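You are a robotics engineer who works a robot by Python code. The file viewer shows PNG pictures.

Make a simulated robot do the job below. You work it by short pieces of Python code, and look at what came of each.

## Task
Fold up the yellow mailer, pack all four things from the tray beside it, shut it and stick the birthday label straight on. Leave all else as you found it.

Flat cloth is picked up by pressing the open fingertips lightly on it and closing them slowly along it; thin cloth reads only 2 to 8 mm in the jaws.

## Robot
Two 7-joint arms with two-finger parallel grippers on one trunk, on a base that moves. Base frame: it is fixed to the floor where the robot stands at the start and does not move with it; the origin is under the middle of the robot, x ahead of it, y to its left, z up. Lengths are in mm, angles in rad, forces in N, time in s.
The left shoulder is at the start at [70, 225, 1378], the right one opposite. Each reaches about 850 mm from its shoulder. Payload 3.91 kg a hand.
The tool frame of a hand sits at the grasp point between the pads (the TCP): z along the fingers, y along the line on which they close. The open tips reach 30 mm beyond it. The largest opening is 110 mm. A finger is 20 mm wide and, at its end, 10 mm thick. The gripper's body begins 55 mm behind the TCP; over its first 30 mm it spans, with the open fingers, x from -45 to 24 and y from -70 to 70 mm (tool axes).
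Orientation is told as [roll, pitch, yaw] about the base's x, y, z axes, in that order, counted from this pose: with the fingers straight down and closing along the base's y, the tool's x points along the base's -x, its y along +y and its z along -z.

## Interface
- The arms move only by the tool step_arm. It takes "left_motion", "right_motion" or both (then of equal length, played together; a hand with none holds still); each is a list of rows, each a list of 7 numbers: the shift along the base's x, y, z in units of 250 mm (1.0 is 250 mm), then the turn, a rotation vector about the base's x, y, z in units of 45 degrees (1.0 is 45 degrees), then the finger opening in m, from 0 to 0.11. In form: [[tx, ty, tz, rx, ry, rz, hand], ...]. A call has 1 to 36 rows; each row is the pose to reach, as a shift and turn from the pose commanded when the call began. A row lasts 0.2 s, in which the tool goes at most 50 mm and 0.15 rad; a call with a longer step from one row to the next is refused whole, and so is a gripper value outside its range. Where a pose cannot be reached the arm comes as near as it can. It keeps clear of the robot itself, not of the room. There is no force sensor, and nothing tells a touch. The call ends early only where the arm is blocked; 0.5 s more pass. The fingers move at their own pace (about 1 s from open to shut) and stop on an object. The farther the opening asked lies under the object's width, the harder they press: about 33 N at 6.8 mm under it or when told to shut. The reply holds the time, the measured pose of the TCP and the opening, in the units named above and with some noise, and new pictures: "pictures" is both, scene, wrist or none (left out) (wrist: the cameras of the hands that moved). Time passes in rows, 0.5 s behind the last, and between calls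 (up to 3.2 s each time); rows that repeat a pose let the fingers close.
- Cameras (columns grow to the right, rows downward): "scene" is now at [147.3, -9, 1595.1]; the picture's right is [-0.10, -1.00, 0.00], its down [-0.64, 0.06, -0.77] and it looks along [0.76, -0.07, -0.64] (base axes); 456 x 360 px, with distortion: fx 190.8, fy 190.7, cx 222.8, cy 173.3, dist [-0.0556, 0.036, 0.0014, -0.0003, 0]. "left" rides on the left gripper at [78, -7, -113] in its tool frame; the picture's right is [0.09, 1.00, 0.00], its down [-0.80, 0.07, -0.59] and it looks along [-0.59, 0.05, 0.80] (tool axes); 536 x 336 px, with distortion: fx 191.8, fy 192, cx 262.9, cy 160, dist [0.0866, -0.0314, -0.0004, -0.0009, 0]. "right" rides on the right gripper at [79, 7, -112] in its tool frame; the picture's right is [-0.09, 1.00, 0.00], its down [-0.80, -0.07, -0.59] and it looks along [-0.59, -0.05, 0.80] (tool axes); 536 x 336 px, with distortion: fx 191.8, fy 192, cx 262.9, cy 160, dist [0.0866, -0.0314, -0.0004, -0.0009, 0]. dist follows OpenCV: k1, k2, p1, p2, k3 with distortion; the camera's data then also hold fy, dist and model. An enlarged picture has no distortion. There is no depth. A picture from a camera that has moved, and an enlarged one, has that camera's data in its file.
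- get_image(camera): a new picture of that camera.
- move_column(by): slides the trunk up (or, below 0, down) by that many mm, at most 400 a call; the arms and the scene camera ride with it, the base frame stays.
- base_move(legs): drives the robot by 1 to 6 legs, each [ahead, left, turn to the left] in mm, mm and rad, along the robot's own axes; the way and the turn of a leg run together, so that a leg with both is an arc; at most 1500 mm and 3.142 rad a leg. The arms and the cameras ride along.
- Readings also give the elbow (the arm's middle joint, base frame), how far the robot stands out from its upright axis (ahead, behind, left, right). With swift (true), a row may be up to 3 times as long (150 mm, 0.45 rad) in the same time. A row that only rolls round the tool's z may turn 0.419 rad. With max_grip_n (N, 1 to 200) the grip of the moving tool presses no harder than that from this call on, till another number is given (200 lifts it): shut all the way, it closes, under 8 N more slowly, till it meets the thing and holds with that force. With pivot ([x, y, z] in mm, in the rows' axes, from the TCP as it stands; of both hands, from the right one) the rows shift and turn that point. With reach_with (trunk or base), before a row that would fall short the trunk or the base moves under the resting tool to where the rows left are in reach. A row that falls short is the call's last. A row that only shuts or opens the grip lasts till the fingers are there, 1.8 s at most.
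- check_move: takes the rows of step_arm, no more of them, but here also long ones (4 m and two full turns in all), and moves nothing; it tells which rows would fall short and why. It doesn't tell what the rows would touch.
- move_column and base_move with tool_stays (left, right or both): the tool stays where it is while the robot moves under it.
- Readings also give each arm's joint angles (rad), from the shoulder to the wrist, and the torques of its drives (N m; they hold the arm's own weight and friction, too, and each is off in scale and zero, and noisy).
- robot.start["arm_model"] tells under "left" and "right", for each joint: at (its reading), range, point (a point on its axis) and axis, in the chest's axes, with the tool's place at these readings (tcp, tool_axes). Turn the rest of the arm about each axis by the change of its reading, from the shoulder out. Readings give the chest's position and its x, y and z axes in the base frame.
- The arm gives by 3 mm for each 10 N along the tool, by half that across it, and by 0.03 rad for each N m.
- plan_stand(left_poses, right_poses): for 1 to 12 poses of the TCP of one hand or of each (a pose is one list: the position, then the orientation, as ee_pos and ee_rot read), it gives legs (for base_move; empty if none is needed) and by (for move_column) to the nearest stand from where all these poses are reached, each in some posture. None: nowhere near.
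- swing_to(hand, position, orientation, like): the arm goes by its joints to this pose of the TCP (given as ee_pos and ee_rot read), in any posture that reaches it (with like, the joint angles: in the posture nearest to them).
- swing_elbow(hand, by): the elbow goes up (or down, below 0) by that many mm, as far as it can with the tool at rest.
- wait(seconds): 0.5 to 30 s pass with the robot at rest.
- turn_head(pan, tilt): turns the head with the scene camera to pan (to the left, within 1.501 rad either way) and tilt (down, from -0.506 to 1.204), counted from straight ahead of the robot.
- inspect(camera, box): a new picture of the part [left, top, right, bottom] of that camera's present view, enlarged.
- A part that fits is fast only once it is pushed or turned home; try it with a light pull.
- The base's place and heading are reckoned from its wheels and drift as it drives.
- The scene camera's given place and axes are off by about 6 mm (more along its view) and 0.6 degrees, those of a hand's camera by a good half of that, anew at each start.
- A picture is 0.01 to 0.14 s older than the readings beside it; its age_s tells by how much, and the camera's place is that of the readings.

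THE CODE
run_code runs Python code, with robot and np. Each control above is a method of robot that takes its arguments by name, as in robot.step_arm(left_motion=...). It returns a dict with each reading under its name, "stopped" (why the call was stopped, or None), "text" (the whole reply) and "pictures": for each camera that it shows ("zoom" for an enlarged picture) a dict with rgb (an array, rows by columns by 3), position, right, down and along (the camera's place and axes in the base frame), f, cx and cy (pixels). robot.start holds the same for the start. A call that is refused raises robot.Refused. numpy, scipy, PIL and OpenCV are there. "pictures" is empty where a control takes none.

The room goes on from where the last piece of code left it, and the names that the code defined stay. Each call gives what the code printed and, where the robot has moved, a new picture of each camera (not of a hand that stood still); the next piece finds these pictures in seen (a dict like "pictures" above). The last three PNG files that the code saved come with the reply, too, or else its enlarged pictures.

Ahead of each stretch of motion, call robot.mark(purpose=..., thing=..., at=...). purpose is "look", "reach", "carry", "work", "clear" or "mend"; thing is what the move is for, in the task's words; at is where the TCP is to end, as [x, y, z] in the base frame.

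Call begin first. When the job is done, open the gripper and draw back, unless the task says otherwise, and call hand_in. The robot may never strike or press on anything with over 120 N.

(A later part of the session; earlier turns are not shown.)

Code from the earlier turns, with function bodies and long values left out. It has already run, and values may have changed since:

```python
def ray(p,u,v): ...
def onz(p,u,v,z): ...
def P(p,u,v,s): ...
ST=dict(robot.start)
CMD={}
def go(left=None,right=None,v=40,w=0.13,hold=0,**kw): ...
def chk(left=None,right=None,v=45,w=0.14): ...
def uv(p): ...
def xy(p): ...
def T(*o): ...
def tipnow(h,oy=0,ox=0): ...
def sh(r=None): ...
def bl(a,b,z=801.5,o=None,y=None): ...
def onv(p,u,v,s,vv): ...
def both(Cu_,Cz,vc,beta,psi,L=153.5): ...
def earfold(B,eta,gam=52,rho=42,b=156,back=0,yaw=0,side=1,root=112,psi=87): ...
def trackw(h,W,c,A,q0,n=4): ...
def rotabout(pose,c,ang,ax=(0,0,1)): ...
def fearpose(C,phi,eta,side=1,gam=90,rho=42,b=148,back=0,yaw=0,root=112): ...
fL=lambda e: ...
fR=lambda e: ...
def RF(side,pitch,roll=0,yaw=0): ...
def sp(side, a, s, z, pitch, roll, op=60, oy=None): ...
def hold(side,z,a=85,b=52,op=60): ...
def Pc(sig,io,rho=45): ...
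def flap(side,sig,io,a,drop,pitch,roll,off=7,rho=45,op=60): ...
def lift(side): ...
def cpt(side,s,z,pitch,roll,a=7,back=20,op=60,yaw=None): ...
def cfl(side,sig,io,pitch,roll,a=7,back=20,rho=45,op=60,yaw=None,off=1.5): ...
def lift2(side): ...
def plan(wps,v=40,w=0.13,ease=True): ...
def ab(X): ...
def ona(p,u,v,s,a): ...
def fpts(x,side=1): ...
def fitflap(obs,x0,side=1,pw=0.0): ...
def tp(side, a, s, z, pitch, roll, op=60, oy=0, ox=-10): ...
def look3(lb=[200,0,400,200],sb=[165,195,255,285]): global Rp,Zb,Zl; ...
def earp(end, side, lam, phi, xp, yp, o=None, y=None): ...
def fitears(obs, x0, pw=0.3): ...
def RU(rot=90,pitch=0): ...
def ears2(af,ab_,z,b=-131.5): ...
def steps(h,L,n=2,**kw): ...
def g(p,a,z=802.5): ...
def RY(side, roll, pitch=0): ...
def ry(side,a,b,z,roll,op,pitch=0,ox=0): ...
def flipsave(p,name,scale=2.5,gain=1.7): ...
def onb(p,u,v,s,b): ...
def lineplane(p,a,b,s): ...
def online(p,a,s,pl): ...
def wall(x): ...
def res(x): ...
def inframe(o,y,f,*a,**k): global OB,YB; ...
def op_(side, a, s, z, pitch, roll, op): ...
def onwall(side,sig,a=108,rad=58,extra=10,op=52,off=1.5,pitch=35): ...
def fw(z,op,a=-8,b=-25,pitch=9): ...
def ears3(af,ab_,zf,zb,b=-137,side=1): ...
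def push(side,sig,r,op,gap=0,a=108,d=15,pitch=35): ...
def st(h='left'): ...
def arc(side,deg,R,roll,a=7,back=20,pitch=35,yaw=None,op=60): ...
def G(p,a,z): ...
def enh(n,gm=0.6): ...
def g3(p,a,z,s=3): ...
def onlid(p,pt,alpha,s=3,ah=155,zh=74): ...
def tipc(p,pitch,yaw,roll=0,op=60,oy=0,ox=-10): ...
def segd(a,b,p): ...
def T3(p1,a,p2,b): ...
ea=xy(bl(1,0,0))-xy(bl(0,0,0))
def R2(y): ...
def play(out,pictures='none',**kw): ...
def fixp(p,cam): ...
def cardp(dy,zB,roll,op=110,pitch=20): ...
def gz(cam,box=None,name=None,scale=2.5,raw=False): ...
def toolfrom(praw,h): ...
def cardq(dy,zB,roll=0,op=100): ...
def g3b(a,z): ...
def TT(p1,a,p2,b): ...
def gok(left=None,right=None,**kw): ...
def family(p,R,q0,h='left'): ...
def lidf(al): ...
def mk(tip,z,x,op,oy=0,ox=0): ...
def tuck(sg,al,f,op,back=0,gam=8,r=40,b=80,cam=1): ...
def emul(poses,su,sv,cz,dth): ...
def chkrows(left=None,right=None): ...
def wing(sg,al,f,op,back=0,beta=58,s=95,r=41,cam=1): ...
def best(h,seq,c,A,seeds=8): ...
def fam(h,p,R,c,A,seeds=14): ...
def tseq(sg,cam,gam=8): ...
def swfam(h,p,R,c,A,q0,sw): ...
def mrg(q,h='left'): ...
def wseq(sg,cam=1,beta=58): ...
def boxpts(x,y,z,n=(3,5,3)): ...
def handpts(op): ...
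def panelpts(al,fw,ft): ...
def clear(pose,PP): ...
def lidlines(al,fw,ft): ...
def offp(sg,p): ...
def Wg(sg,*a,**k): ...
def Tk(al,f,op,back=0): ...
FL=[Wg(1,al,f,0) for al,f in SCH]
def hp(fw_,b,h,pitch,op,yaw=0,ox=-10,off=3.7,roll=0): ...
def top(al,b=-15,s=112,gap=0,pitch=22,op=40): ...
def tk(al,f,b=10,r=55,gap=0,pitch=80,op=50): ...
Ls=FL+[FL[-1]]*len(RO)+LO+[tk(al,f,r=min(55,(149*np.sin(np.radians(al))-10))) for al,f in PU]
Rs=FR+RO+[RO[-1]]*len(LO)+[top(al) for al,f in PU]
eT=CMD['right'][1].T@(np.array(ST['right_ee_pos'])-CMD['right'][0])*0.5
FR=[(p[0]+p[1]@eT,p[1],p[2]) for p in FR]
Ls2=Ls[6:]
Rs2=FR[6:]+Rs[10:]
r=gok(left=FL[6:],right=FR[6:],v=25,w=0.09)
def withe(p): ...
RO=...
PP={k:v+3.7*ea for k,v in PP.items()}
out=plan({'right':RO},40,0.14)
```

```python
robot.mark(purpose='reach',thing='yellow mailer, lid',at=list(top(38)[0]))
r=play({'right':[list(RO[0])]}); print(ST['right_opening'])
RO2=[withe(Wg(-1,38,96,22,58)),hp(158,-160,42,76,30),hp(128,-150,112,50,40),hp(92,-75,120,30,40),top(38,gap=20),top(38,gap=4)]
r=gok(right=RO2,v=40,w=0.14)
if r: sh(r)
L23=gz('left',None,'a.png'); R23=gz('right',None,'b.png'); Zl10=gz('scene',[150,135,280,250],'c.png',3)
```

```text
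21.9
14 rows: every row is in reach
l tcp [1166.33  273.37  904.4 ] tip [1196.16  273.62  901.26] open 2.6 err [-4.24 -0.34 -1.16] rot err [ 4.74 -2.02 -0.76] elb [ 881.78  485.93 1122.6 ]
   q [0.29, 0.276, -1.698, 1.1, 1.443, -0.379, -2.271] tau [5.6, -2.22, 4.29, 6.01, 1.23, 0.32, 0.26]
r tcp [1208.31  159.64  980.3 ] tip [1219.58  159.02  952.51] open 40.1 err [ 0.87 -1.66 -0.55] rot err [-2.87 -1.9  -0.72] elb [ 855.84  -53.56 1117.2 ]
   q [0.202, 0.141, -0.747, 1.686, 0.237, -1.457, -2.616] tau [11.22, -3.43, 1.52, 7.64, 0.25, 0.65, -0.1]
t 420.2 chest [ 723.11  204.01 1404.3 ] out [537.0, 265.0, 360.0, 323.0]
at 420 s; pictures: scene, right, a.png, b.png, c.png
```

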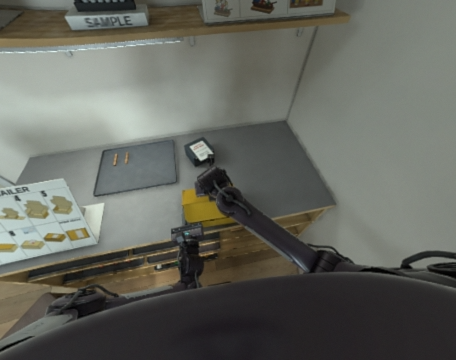

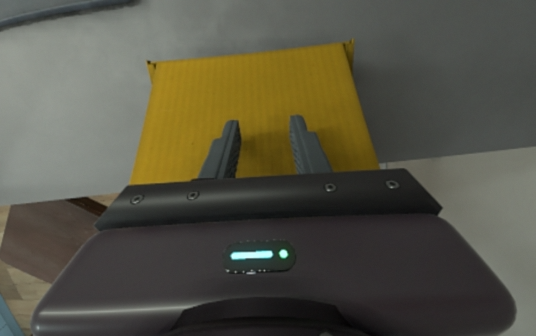

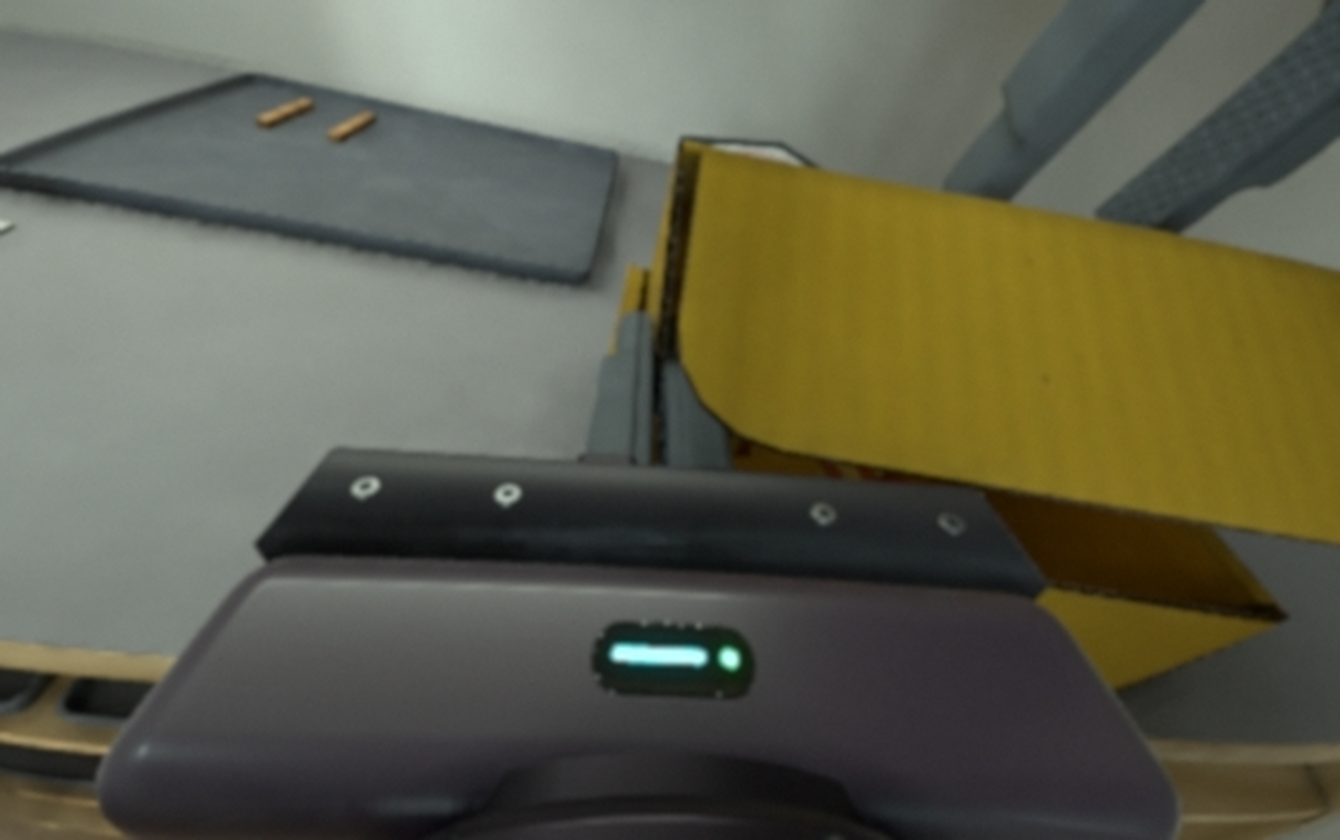

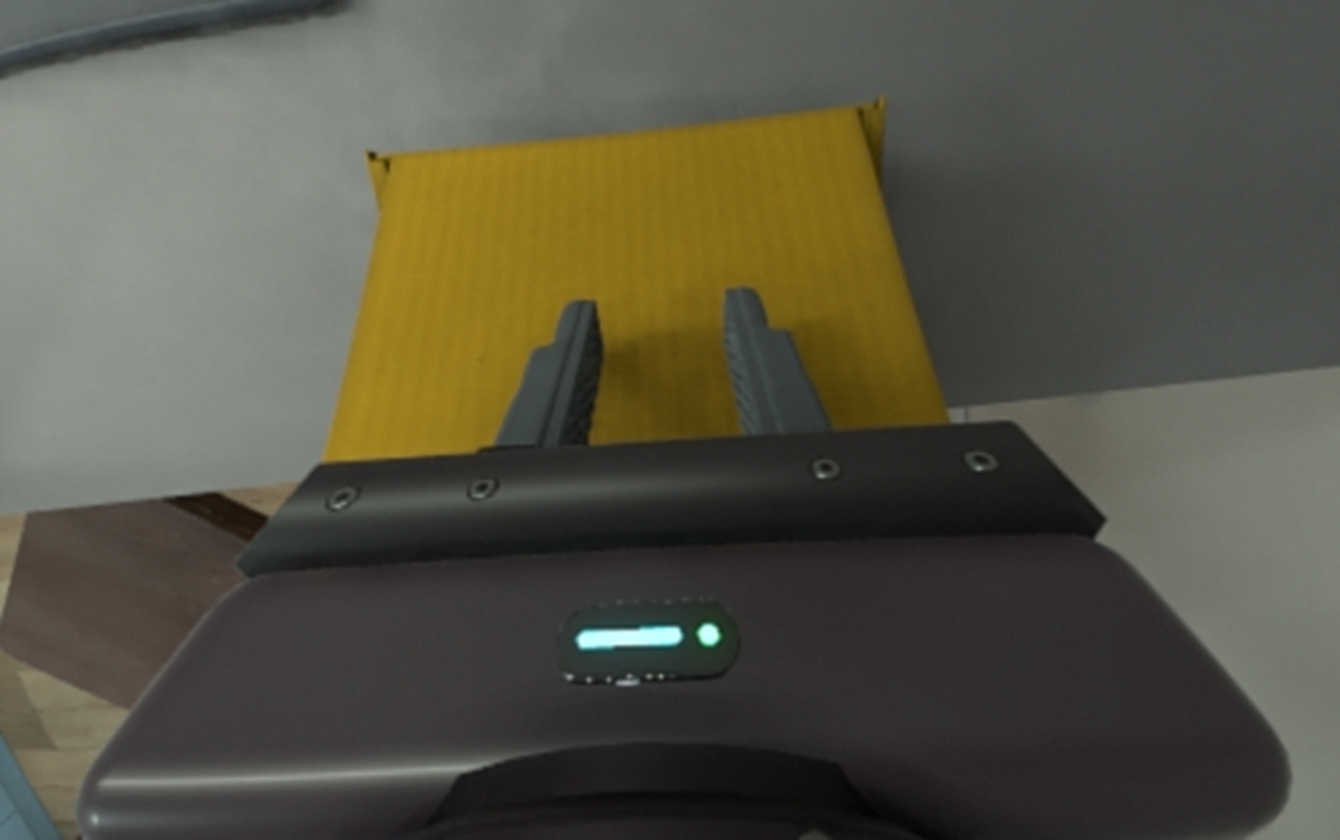

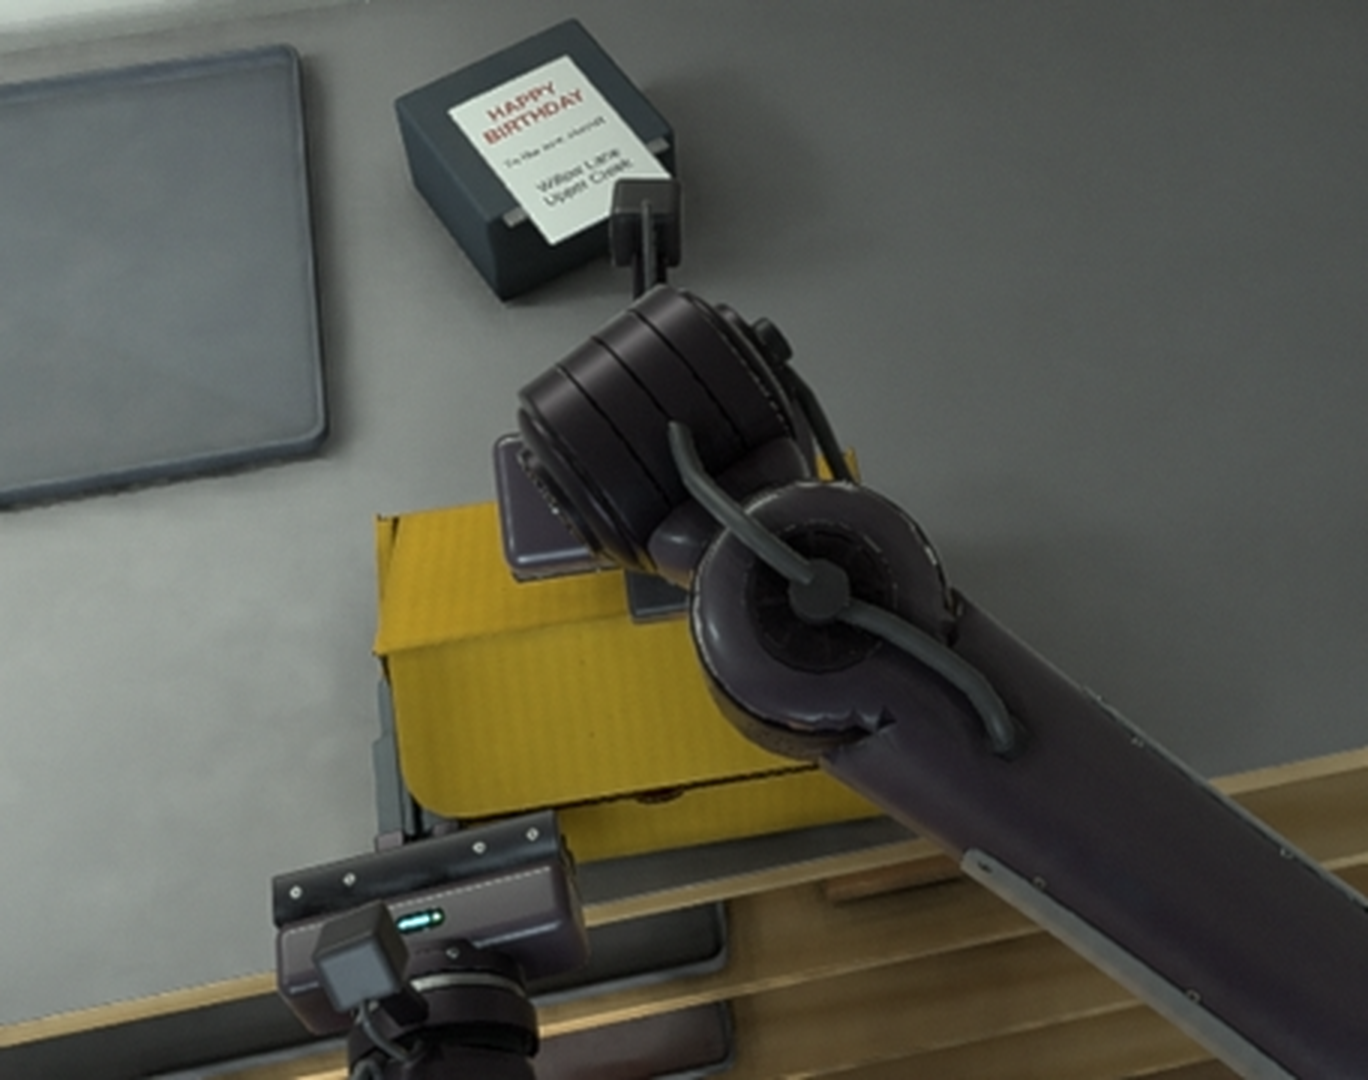

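```python
print([ab(g(R23,a,875)).tolist() for a in [(366,151),(885,97)]])
LO=[Wg(1,38,96,22,56),hp(205,92,30,82,30),hp(212,55,72,80,50),hp(195,15,88,80,50),tk(38,66,gap=12)]
out=plan({'left':LO},40,0.14)
for i,p in enumerate(out['left']): print(i,clear(p,PP))
robot.mark(purpose='reach',thing='yellow mailer, tuck flap',at=list(tk(38,66)[0]))
r=play({'left':[list(Wg(1,38,96,0)),list(Wg(1,38,96,22)),list(Wg(1,38,96,22))],'right':[list(top(38,gap=0))]*3}); print(ST['left_opening'])
r=gok(left=LO,v=40,w=0.14)
if r: sh(r)
L24=gz('left',None,'a.png'); R24=gz('right',None,'b.png'); Zl11=gz('scene',[150,135,280,250],'c.png',3)
```

```text
[[161.2, 114.6, 74.0], [162.3, -115.6, 74.0]]
0 {'fing': 'wing 10', 'body': 'tuck 29', 'cam': 'tuck 99'}
1 {'fing': 'tuck 13', 'body': 'tuck 57', 'cam': 'tuck 123'}
2 {'fing': 'tuck 13', 'body': 'tuck 83', 'cam': 'tuck 146'}
3 {'fing': 'tuck 28', 'body': 'tuck 109', 'cam': 'tuck 170'}
4 {'fing': 'tuck 31', 'body': 'tuck 115', 'cam': 'tuck 182'}
5 {'fing': 'tuck 37', 'body': 'tuck 122', 'cam': 'tuck 196'}
6 {'fing': 'tuck 33', 'body': 'tuck 115', 'cam': 'tuck 191'}
7 {'fing': 'tuck 33', 'body': 'tuck 108', 'cam': 'tuck 187'}
8 {'fing': 'tuck 14', 'body': 'tuck 84', 'cam': 'tuck 162'}
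21.5
9 rows: every row is in reach
l tcp [1094.98  193.54  968.9 ] tip [1124.5   192.11  963.77] open 50.6 err [-0.48  1.95  0.01] rot err [ 1.06 -2.79 -1.7 ] elb [ 772.37  471.39 1107.5 ]
   q [-0.112, 0.201, -1.288, 1.518, 1.267, -0.04, -2.892] tau [1.86, -4.46, 1.83, 9.01, 0.5, 0.74, 0.09]
r tcp [1205.3   162.67  978.3 ] tip [1216.53  162.07  950.48] open 40.1 err [0.32 1.25 0.6 ] rot err [-1.85  0.06 -1.34] elb [ 849.8   -53.43 1116.3 ]
   q [0.195, 0.147, -0.752, 1.688, 0.239, -1.447, -2.611] tau [10.89, -2.64, 1.02, 7.58, 0.29, 0.32, -0.11]
t 424.2 chest [ 722.78  205.39 1405.7 ] out [535.0, 265.0, 335.0, 324.0]
at 424 s; pictures: scene, left, a.png, b.png, c.png
```

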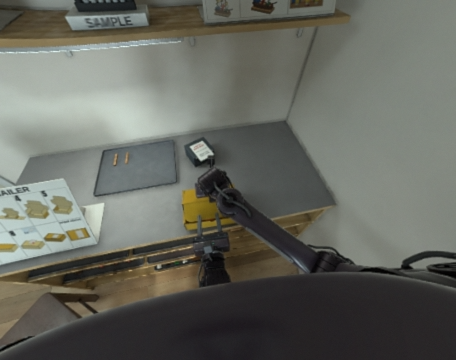

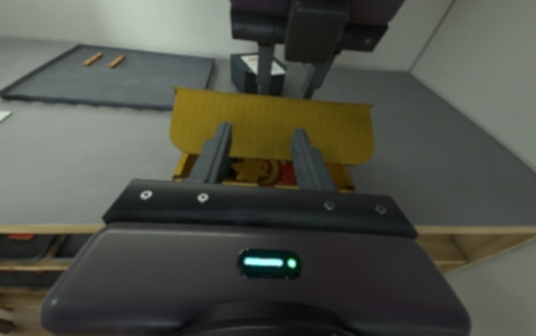

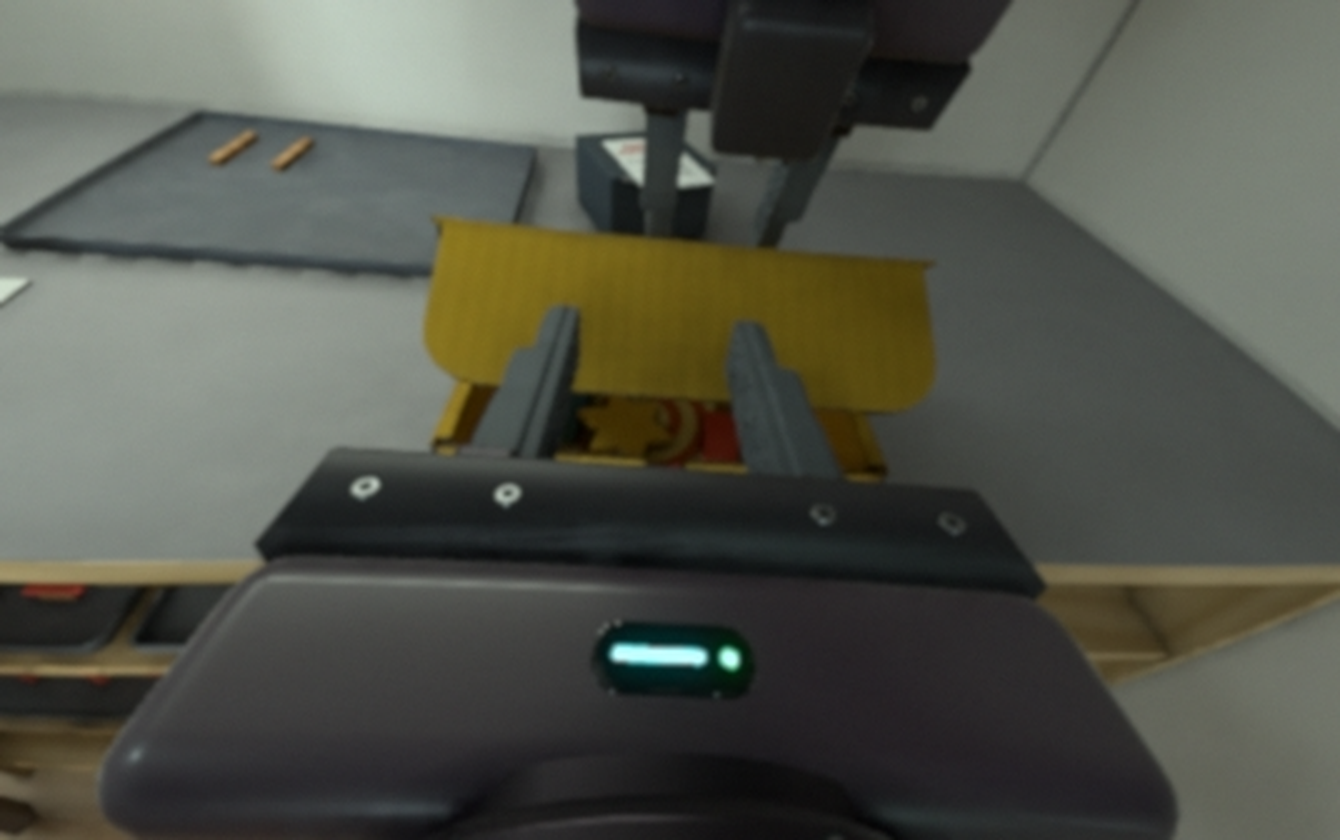

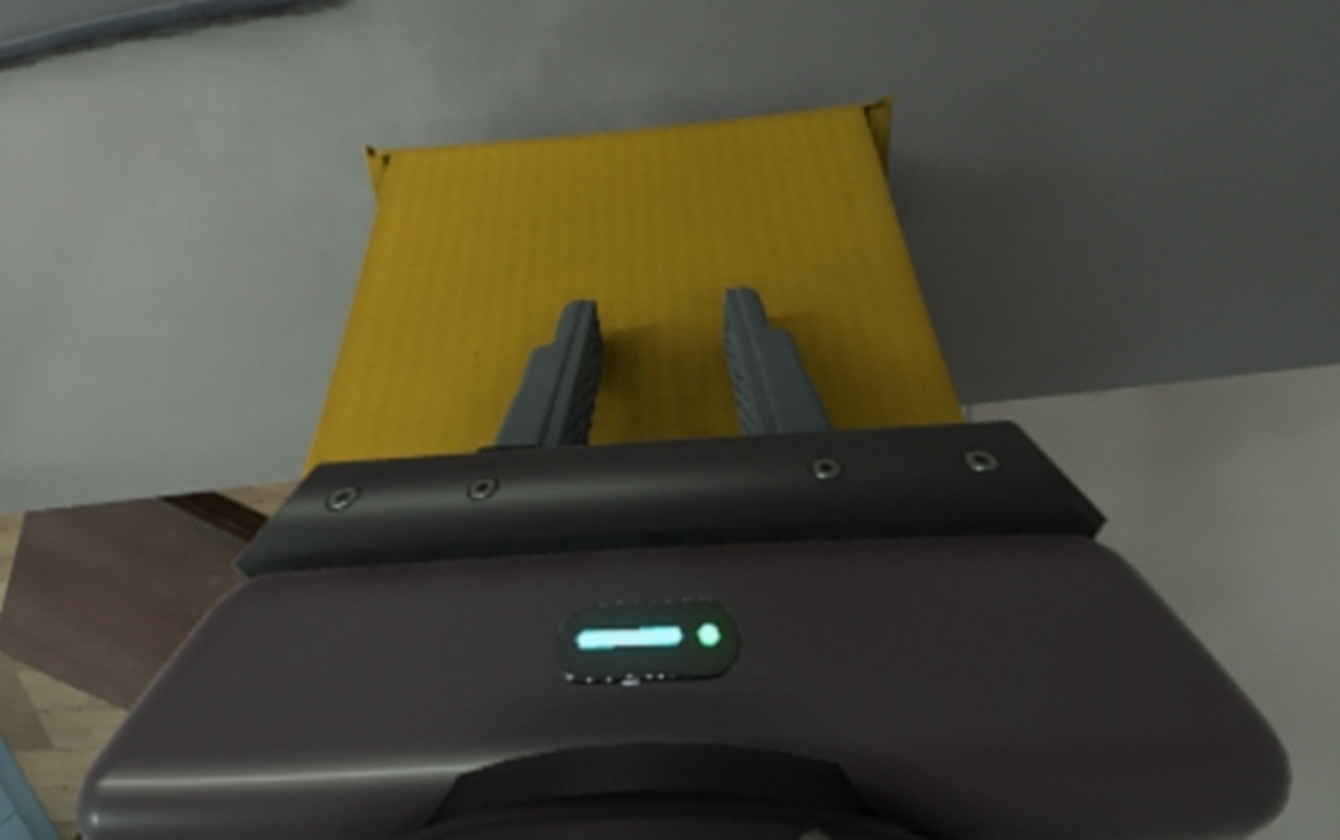

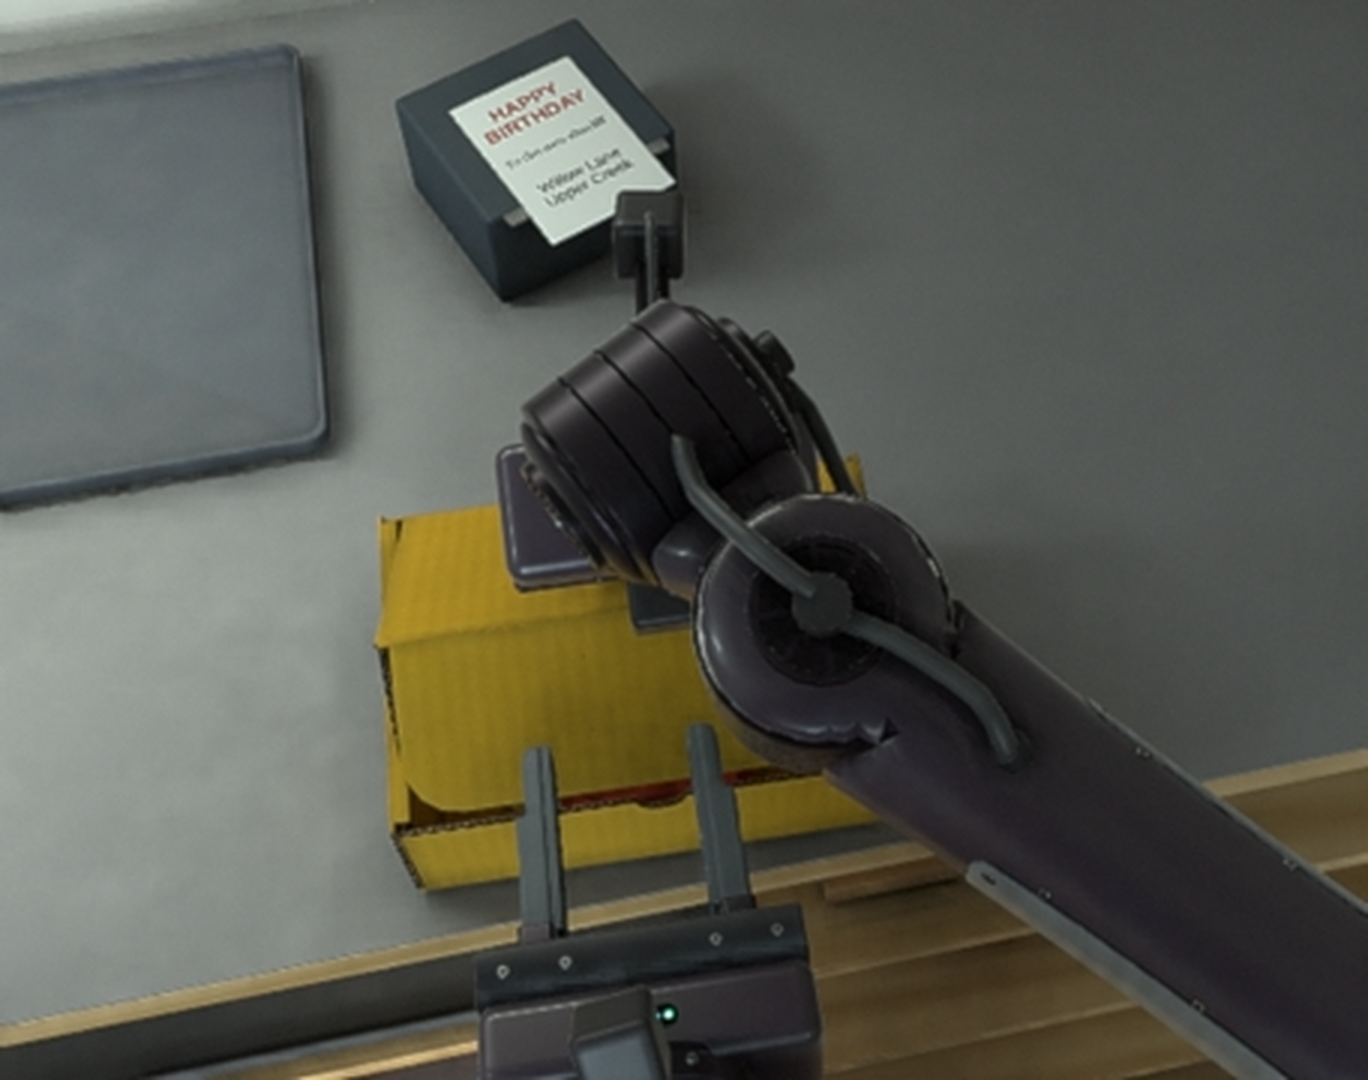

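```python
def bywidth(p,a,b,w,s=2.5):
    o,d1=ray(*P(p,*a,s)); o,d2=ray(*P(p,*b,s)); ebb=xy(bl(0,1,0))-xy(bl(0,0,0))
    t=np.linalg.lstsq(np.stack([d1,-d2],1),w*ebb,rcond=None)[0]
    return ab(uv(o+t[0]*d1)),ab(uv(o+t[1]*d2))
print('crease',bywidth(L24,(432,215),(934,262),207))
print('front',bywidth(L24,(433,444),(886,474),228),[ab(g(L24,a,875)).tolist() for a in [(433,444),(886,474),(620,458),(720,466)]])
print('back',[ab(g(R24,a,875)).tolist() for a in [(365,146),(890,97)]],bywidth(R24,(365,146),(890,97),228))
print('tuck edge',bywidth(L24,(425,335),(935,372),198))
print('tips',ab(tipnow('left',0,-10)),ab(tipnow('right',0,-10)))
print(TT(L24,(432,215),Zl11,(374,645)),ab(TT(L24,(432,215),Zl11,(374,645))[0]),ab(TT(L24,(433,444),Zl11,(390,826))[0]))
```

```text
crease (array([ 48.2, 102.8, 167.2]), array([  47.6, -104.2,  166.1]))
front (array([  8.6, 113.9,  69.5]), array([   8.1, -114.1,   69.1])) [[5.2, 111.7, 74.0], [4.4, -110.8, 74.0], [3.3, 22.6, 74.0], [2.3, -27.0, 74.0]]
back [[159.1, 113.3, 74.0], [158.0, -116.2, 74.0]] (array([158.7, 112.3,  75.7]), array([ 157.6, -115.7,   75.4]))
tuck edge (array([  4.2,  97.7, 142.4]), array([   4.5, -100.3,  142.7]))
tips [-14.1  11.9 152.9] [ 71.6 -13.8 145.7]
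([1181.4, 276.8, 972.3], [0.1, 0.1]) [ 40.4  99.2 171.3] [  3.7 110.   76.7]
at 424 s; pictures: none, as the robot has not moved
```

```python
import time, inspect as _insp
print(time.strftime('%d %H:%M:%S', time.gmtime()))
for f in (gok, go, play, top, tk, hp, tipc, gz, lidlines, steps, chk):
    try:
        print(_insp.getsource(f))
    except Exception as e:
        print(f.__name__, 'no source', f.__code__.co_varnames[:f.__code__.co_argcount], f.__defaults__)
st('left'); st('right')
ps=gz('scene',[130,120,400,333],'z1',scale=3)
pl=gz('left',[0,0,536,336],'z2',scale=2.5)
pr=gz('right',[0,0,536,336],'z3',scale=2.5)
```

```text
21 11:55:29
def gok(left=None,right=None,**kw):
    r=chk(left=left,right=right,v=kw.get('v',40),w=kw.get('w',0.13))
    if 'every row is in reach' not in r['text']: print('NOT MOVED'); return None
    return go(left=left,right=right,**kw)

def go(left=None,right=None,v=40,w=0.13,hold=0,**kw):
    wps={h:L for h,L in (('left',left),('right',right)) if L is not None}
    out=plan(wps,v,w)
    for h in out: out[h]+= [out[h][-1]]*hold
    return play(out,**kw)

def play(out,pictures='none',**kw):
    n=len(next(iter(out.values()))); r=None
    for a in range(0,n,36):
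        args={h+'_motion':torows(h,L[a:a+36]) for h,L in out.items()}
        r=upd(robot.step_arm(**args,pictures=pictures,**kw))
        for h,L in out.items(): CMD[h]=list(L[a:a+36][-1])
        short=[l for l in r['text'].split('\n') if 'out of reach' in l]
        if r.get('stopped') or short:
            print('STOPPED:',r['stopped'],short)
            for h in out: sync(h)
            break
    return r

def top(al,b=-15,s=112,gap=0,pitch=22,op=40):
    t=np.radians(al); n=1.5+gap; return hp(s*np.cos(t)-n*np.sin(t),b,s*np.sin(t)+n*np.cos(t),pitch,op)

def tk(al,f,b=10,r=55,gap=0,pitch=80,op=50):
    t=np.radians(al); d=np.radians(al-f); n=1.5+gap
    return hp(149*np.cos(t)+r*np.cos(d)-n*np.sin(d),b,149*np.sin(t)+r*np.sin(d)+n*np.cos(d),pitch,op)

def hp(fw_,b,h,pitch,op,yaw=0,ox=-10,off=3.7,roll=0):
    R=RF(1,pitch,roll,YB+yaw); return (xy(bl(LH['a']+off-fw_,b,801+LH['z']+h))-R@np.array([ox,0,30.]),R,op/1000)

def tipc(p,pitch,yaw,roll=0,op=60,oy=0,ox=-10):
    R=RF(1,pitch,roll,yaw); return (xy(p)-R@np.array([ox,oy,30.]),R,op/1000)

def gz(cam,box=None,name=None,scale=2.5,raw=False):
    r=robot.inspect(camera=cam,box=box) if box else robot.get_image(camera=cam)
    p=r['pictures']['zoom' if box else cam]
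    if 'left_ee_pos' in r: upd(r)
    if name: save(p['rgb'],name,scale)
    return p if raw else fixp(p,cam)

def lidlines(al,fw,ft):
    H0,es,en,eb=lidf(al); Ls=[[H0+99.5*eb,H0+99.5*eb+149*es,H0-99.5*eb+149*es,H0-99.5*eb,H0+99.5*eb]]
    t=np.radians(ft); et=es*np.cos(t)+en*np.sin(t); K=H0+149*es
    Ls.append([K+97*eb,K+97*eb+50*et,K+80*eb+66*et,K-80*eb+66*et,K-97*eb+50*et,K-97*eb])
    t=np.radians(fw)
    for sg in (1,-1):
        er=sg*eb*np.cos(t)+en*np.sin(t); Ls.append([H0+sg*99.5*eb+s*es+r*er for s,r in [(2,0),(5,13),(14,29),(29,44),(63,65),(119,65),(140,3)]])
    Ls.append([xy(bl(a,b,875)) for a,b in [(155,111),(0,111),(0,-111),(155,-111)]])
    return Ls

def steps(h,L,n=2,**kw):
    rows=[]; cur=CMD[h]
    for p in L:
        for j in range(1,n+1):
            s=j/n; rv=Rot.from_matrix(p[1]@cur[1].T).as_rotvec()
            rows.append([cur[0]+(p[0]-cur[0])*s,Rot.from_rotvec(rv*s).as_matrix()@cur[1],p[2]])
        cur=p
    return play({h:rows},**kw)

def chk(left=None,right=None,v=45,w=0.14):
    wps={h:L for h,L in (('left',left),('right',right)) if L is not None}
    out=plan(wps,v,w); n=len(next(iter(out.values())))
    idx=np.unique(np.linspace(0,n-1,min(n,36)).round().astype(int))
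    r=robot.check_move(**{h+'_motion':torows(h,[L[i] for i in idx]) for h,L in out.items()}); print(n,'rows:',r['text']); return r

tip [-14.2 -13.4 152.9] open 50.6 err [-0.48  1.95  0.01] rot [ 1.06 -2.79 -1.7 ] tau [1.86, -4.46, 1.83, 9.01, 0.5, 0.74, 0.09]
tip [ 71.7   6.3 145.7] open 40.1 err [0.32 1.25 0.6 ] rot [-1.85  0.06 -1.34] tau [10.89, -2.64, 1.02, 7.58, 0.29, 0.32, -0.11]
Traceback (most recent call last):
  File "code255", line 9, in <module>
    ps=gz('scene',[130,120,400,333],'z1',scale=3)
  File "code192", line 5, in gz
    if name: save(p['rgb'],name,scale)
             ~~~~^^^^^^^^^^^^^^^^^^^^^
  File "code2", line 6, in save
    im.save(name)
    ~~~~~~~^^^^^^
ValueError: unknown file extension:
at 424 s; pictures: 717_zoom.png
```

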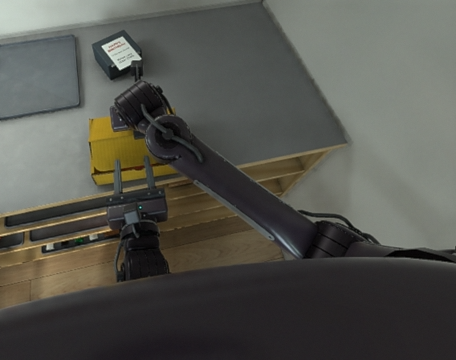

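```python
ps=gz('scene',[165,160,275,247],'z1.png',scale=2)
pl=gz('left',[0,0,536,336],'z2.png',scale=2.5)
pr=gz('right',[0,0,536,336],'z3.png',scale=2.5)
```

```text
at 424 s; pictures: z1.png, z2.png, z3.png
```

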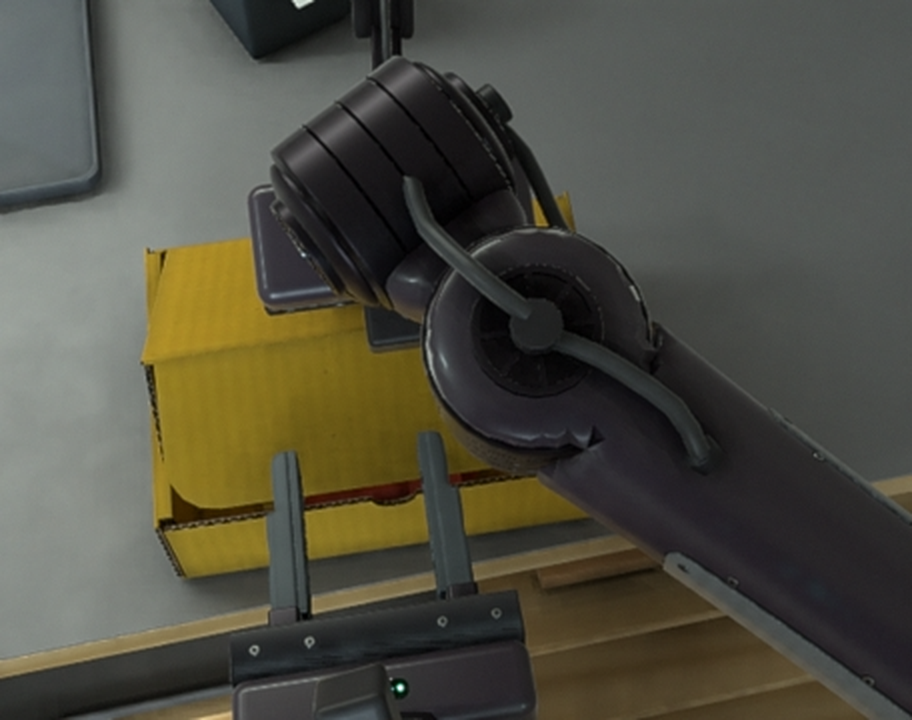

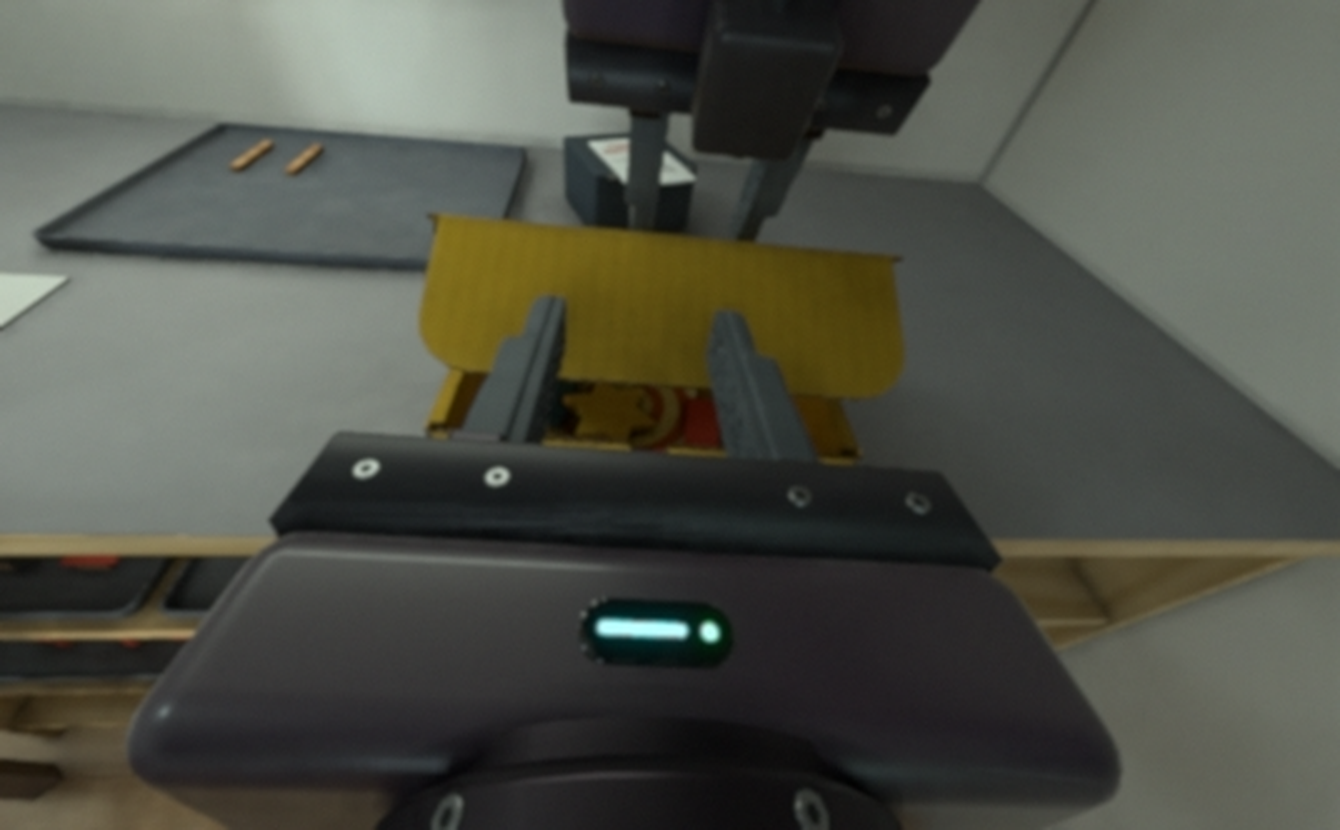

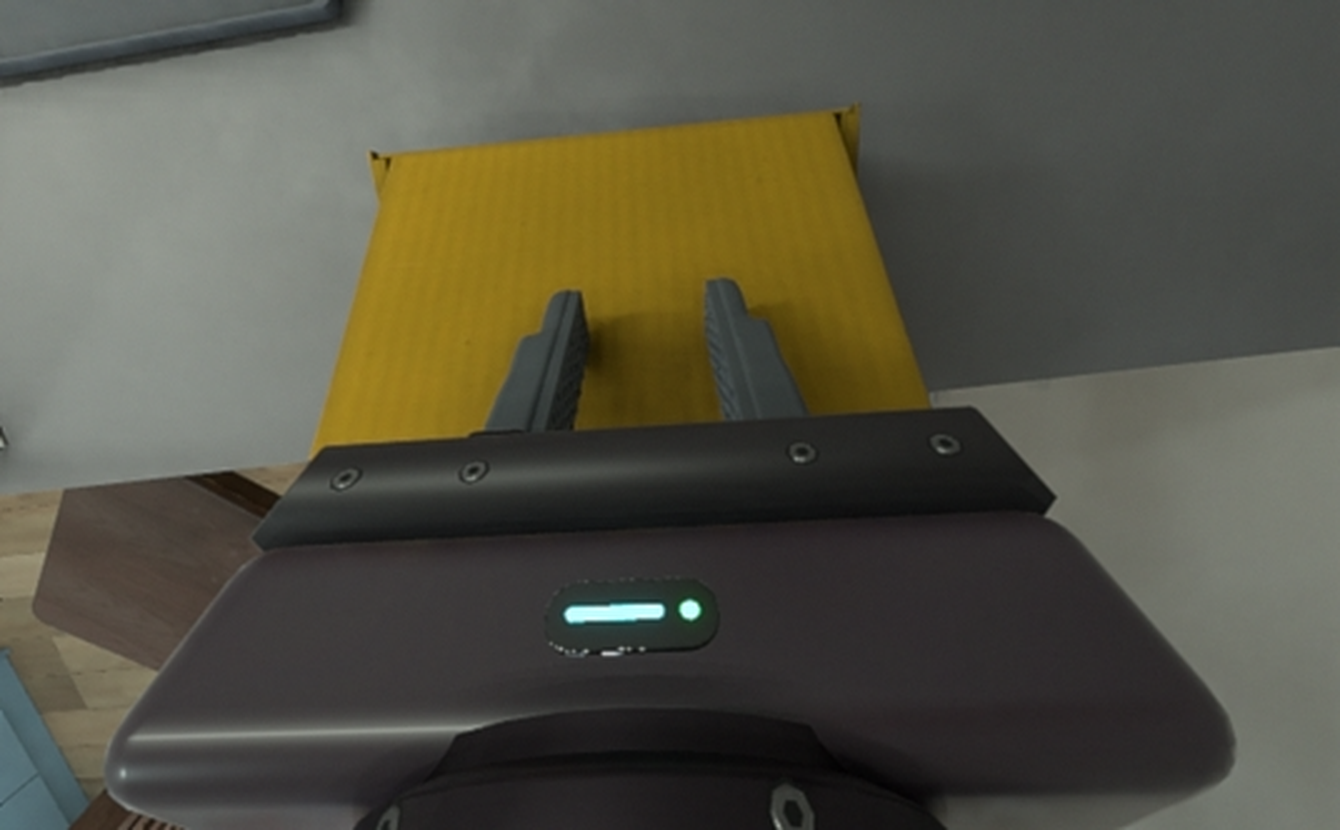

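```python
PU=[(38,66),(36,82),(34,97),(33,112),(29,112)]
Lp=[tk(al,f,r=min(55,149*np.sin(np.radians(al))-10)) for al,f in PU]
Rp=[top(al) for al,f in PU]
for (al,f),l,r_ in zip(PU,Lp,Rp):
    t=np.radians(al); d=np.radians(al-f)
    print(al,f,'edge a,z',158.7-149*np.cos(t)-68*np.cos(d),75+149*np.sin(t)+68*np.sin(d),'left tip',ab(uv(l[0]+l[1]@np.array([-10,0,30.]))), clear(l,{'wall':panelpts(al,90,f)['wall']}))
robot.mark(purpose='work',thing='tuck flap of the yellow mailer',at=[float(x) for x in Lp[-1][0]])
r=gok(left=Lp,right=Rp,v=16)
st('left'); st('right')
ps=gz('scene',[165,160,275,247],'z1.png',scale=2)
pl=gz('left',[130,50,400,220],'z2.png',scale=2.5)
```

```text
38 66 edge a,z -18.754038601808602 134.8094935540825 left tip [ -8.   10.  142.2] {'fing': 'wall 69', 'body': 'wall 115', 'cam': 'wall 202'}
36 82 edge a,z -9.080301353079001 113.6648961685502 left tip [ -1.1  10.  124.1] {'fing': 'wall 50', 'body': 'wall 101', 'cam': 'wall 185'}
34 97 edge a,z 4.302047707009603 97.73129897233227 left tip [  8.9  10.  110. ] {'fing': 'wall 37', 'body': 'wall 86', 'cam': 'wall 169'}
33 112 edge a,z 20.763073690526753 89.40056774279789 left tip [ 21.8  10.  102.4] {'fing': 'wall 32', 'body': 'wall 71', 'cam': 'wall 154'}
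29 112 edge a,z 20.094548284680002 79.74349510509433 left tip [20.2 10.  92.8] {'fing': 'wall 22', 'body': 'wall 70', 'cam': 'wall 150'}
7 rows: every row is in reach
tip [ 18.6 -15.   92.8] open 50.6 err [-1.6   0.42 -0.09] rot [ 0.55 -2.77 -1.65] tau [4.17, -6.19, 2.21, 8.59, 0.55, 0.66, 0.01]
tip [ 61.5   6.  132.6] open 40.1 err [0.04 1.03 2.03] rot [-1.95 -1.94  0.66] tau [9.56, -2.17, 1.16, 7.05, 0.23, 0.24, -0.19]
at 426 s; pictures: scene, right, left, z1.png, z2.png
```

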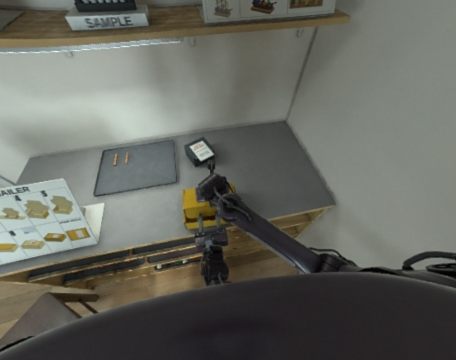

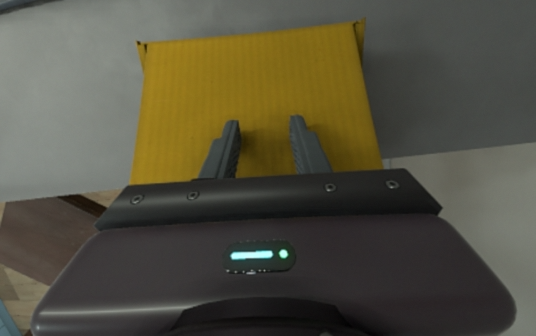

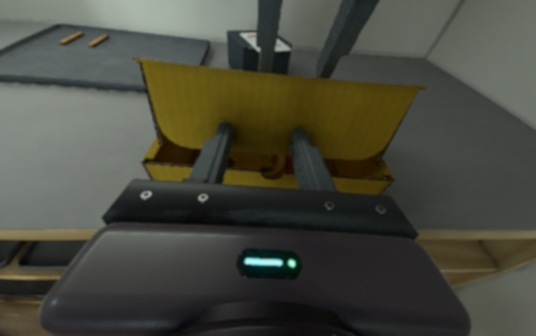

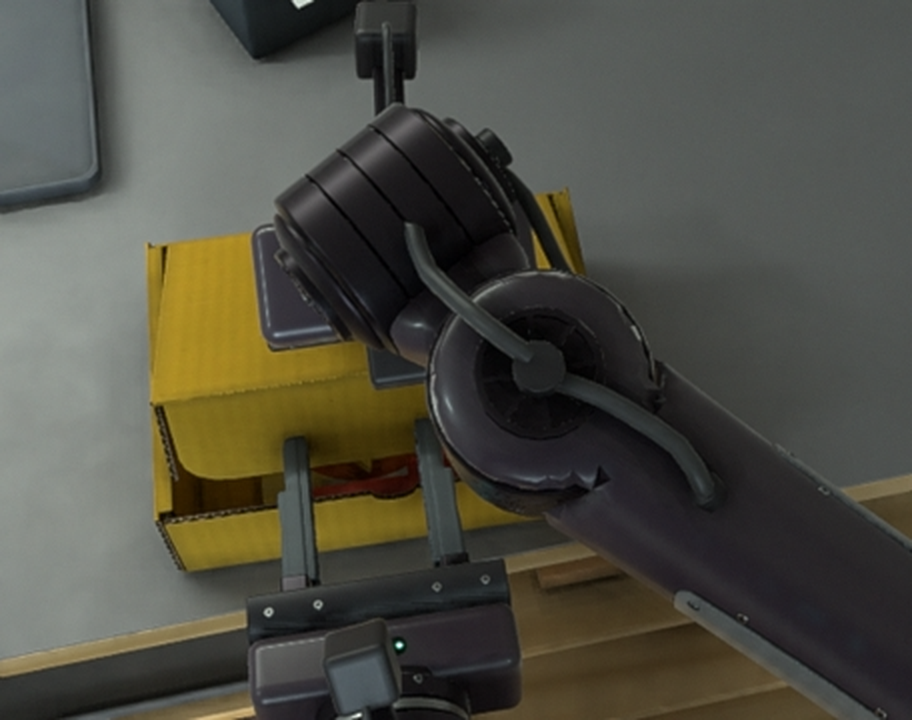

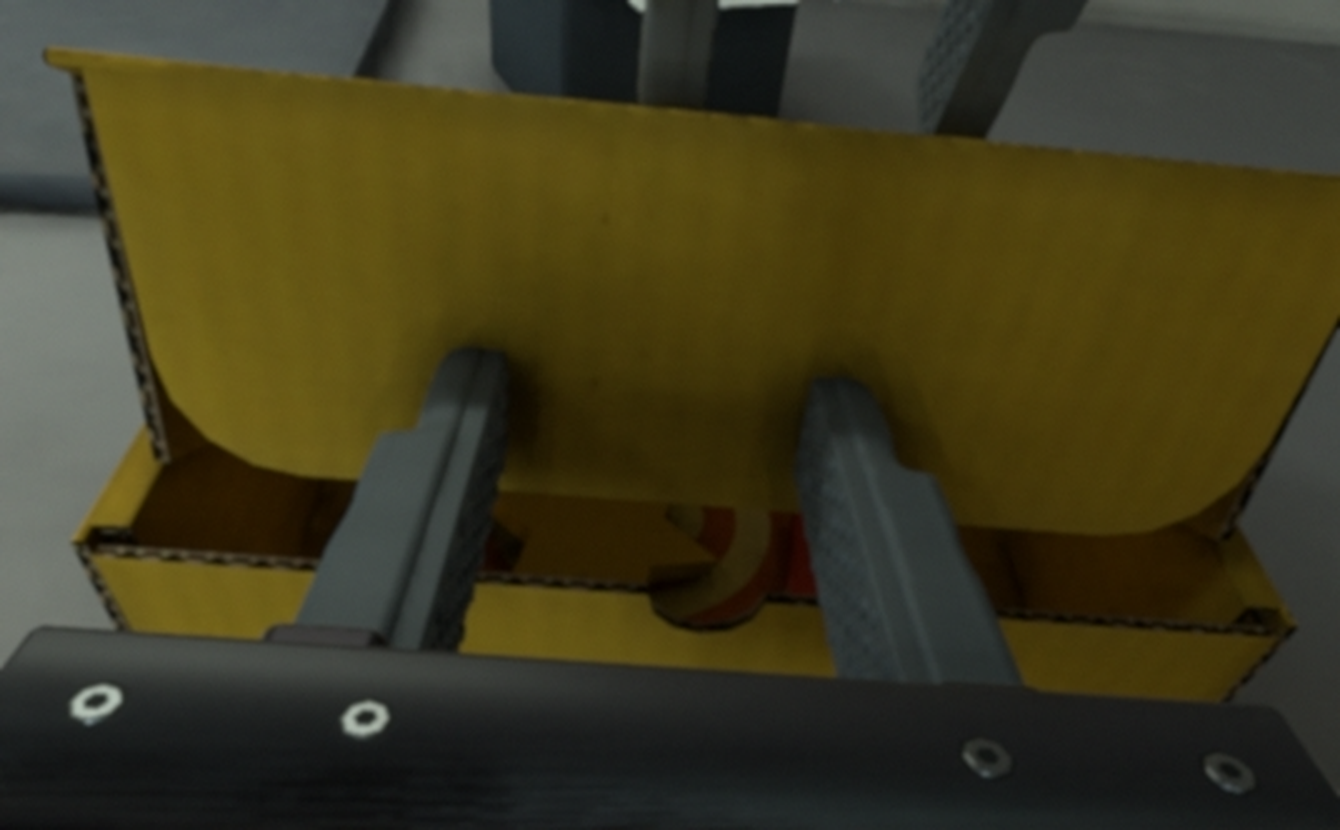

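```python
for nm,a,b in [('lid L corner',(152,404),(46,52)),('wall top L',(157,521),(76,542))]:
    X,e=T(P(ps,*a,2),P(pl,*b,2.5)); print(nm,ab(X),e)
print('wall L',ab(g(pl,(76,542),875)),'wall R',ab(g(pl,(1296,627),875)))
for z in (78,82,86): print(z,ab(g(pl,(340,478),801+z)),ab(g(pl,(1100,533),801+z)), ab(uv(onz(*P(ps,240,478,2),801+z))))
```

```text
lid L corner [ 29.8  98.1 148.9] [0.2, 0.2]
wall top L [  4.  108.2  77. ] [0.2, 0.2]
wall L [  6.8 110.3  74. ] wall R [   6.  -112.9   74. ]
78 [23.5 67.9 78. ] [ 23.4 -78.7  78. ] [19.3 67.7 78. ]
82 [19.4 66.3 82. ] [ 19.3 -75.7  82. ] [17.6 67.3 82. ]
86 [15.3 64.7 86. ] [ 15.1 -72.7  86. ] [15.9 66.9 86. ]
at 426 s; pictures: none, as the robot has not moved
```

```python
Lp=[tk(25,111,r=51),tk(21,107,r=42),hp(175,10,14,80,50),hp(205,10,28,80,50)]
Rp=[top(25),top(21),top(19),top(15)]
for l in Lp: print(ab(uv(l[0]+l[1]@np.array([-10,0,30.]))), clear(l,{'wall':panelpts(20,90,100)['wall']}))
robot.mark(purpose='work',thing='lid of the yellow mailer',at=[float(x) for x in Rp[-1][0]])
r=gok(left=Lp,right=Rp,v=14)
st('left'); st('right')
ps=gz('scene',[165,160,275,247],'z1.png',scale=2)
pl=gz('left',[130,50,400,220],'z2.png',scale=2.5)
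```

```text
[18.6 10.  87.2] {'fing': 'wall 16', 'body': 'wall 70', 'cam': 'wall 149'}
[15.2 10.  86.6] {'fing': 'wall 15', 'body': 'wall 73', 'cam': 'wall 151'}
[-16.3  10.   89. ] {'fing': 'wall 23', 'body': 'wall 105', 'cam': 'wall 181'}
[-46.3  10.  103. ] {'fing': 'wall 55', 'body': 'wall 137', 'cam': 'wall 214'}
8 rows: every row is in reach
tip [-47.4 -15.3 102. ] open 50.6 err [-1.05  0.16 -1.06] rot [ 1.12 -1.8  -3.7 ] tau [1.37, -5.75, 1.42, 7.97, 0.77, 0.88, 0.15]
tip [ 50.4   4.9 107. ] open 40.1 err [-0.49 -0.13  1.6 ] rot [-0.05 -1.03  0.41] tau [8.69, -1.92, 0.3, 7.2, 0.22, 0.18, -0.11]
at 428 s; pictures: scene, right, left, z1.png, z2.png
```

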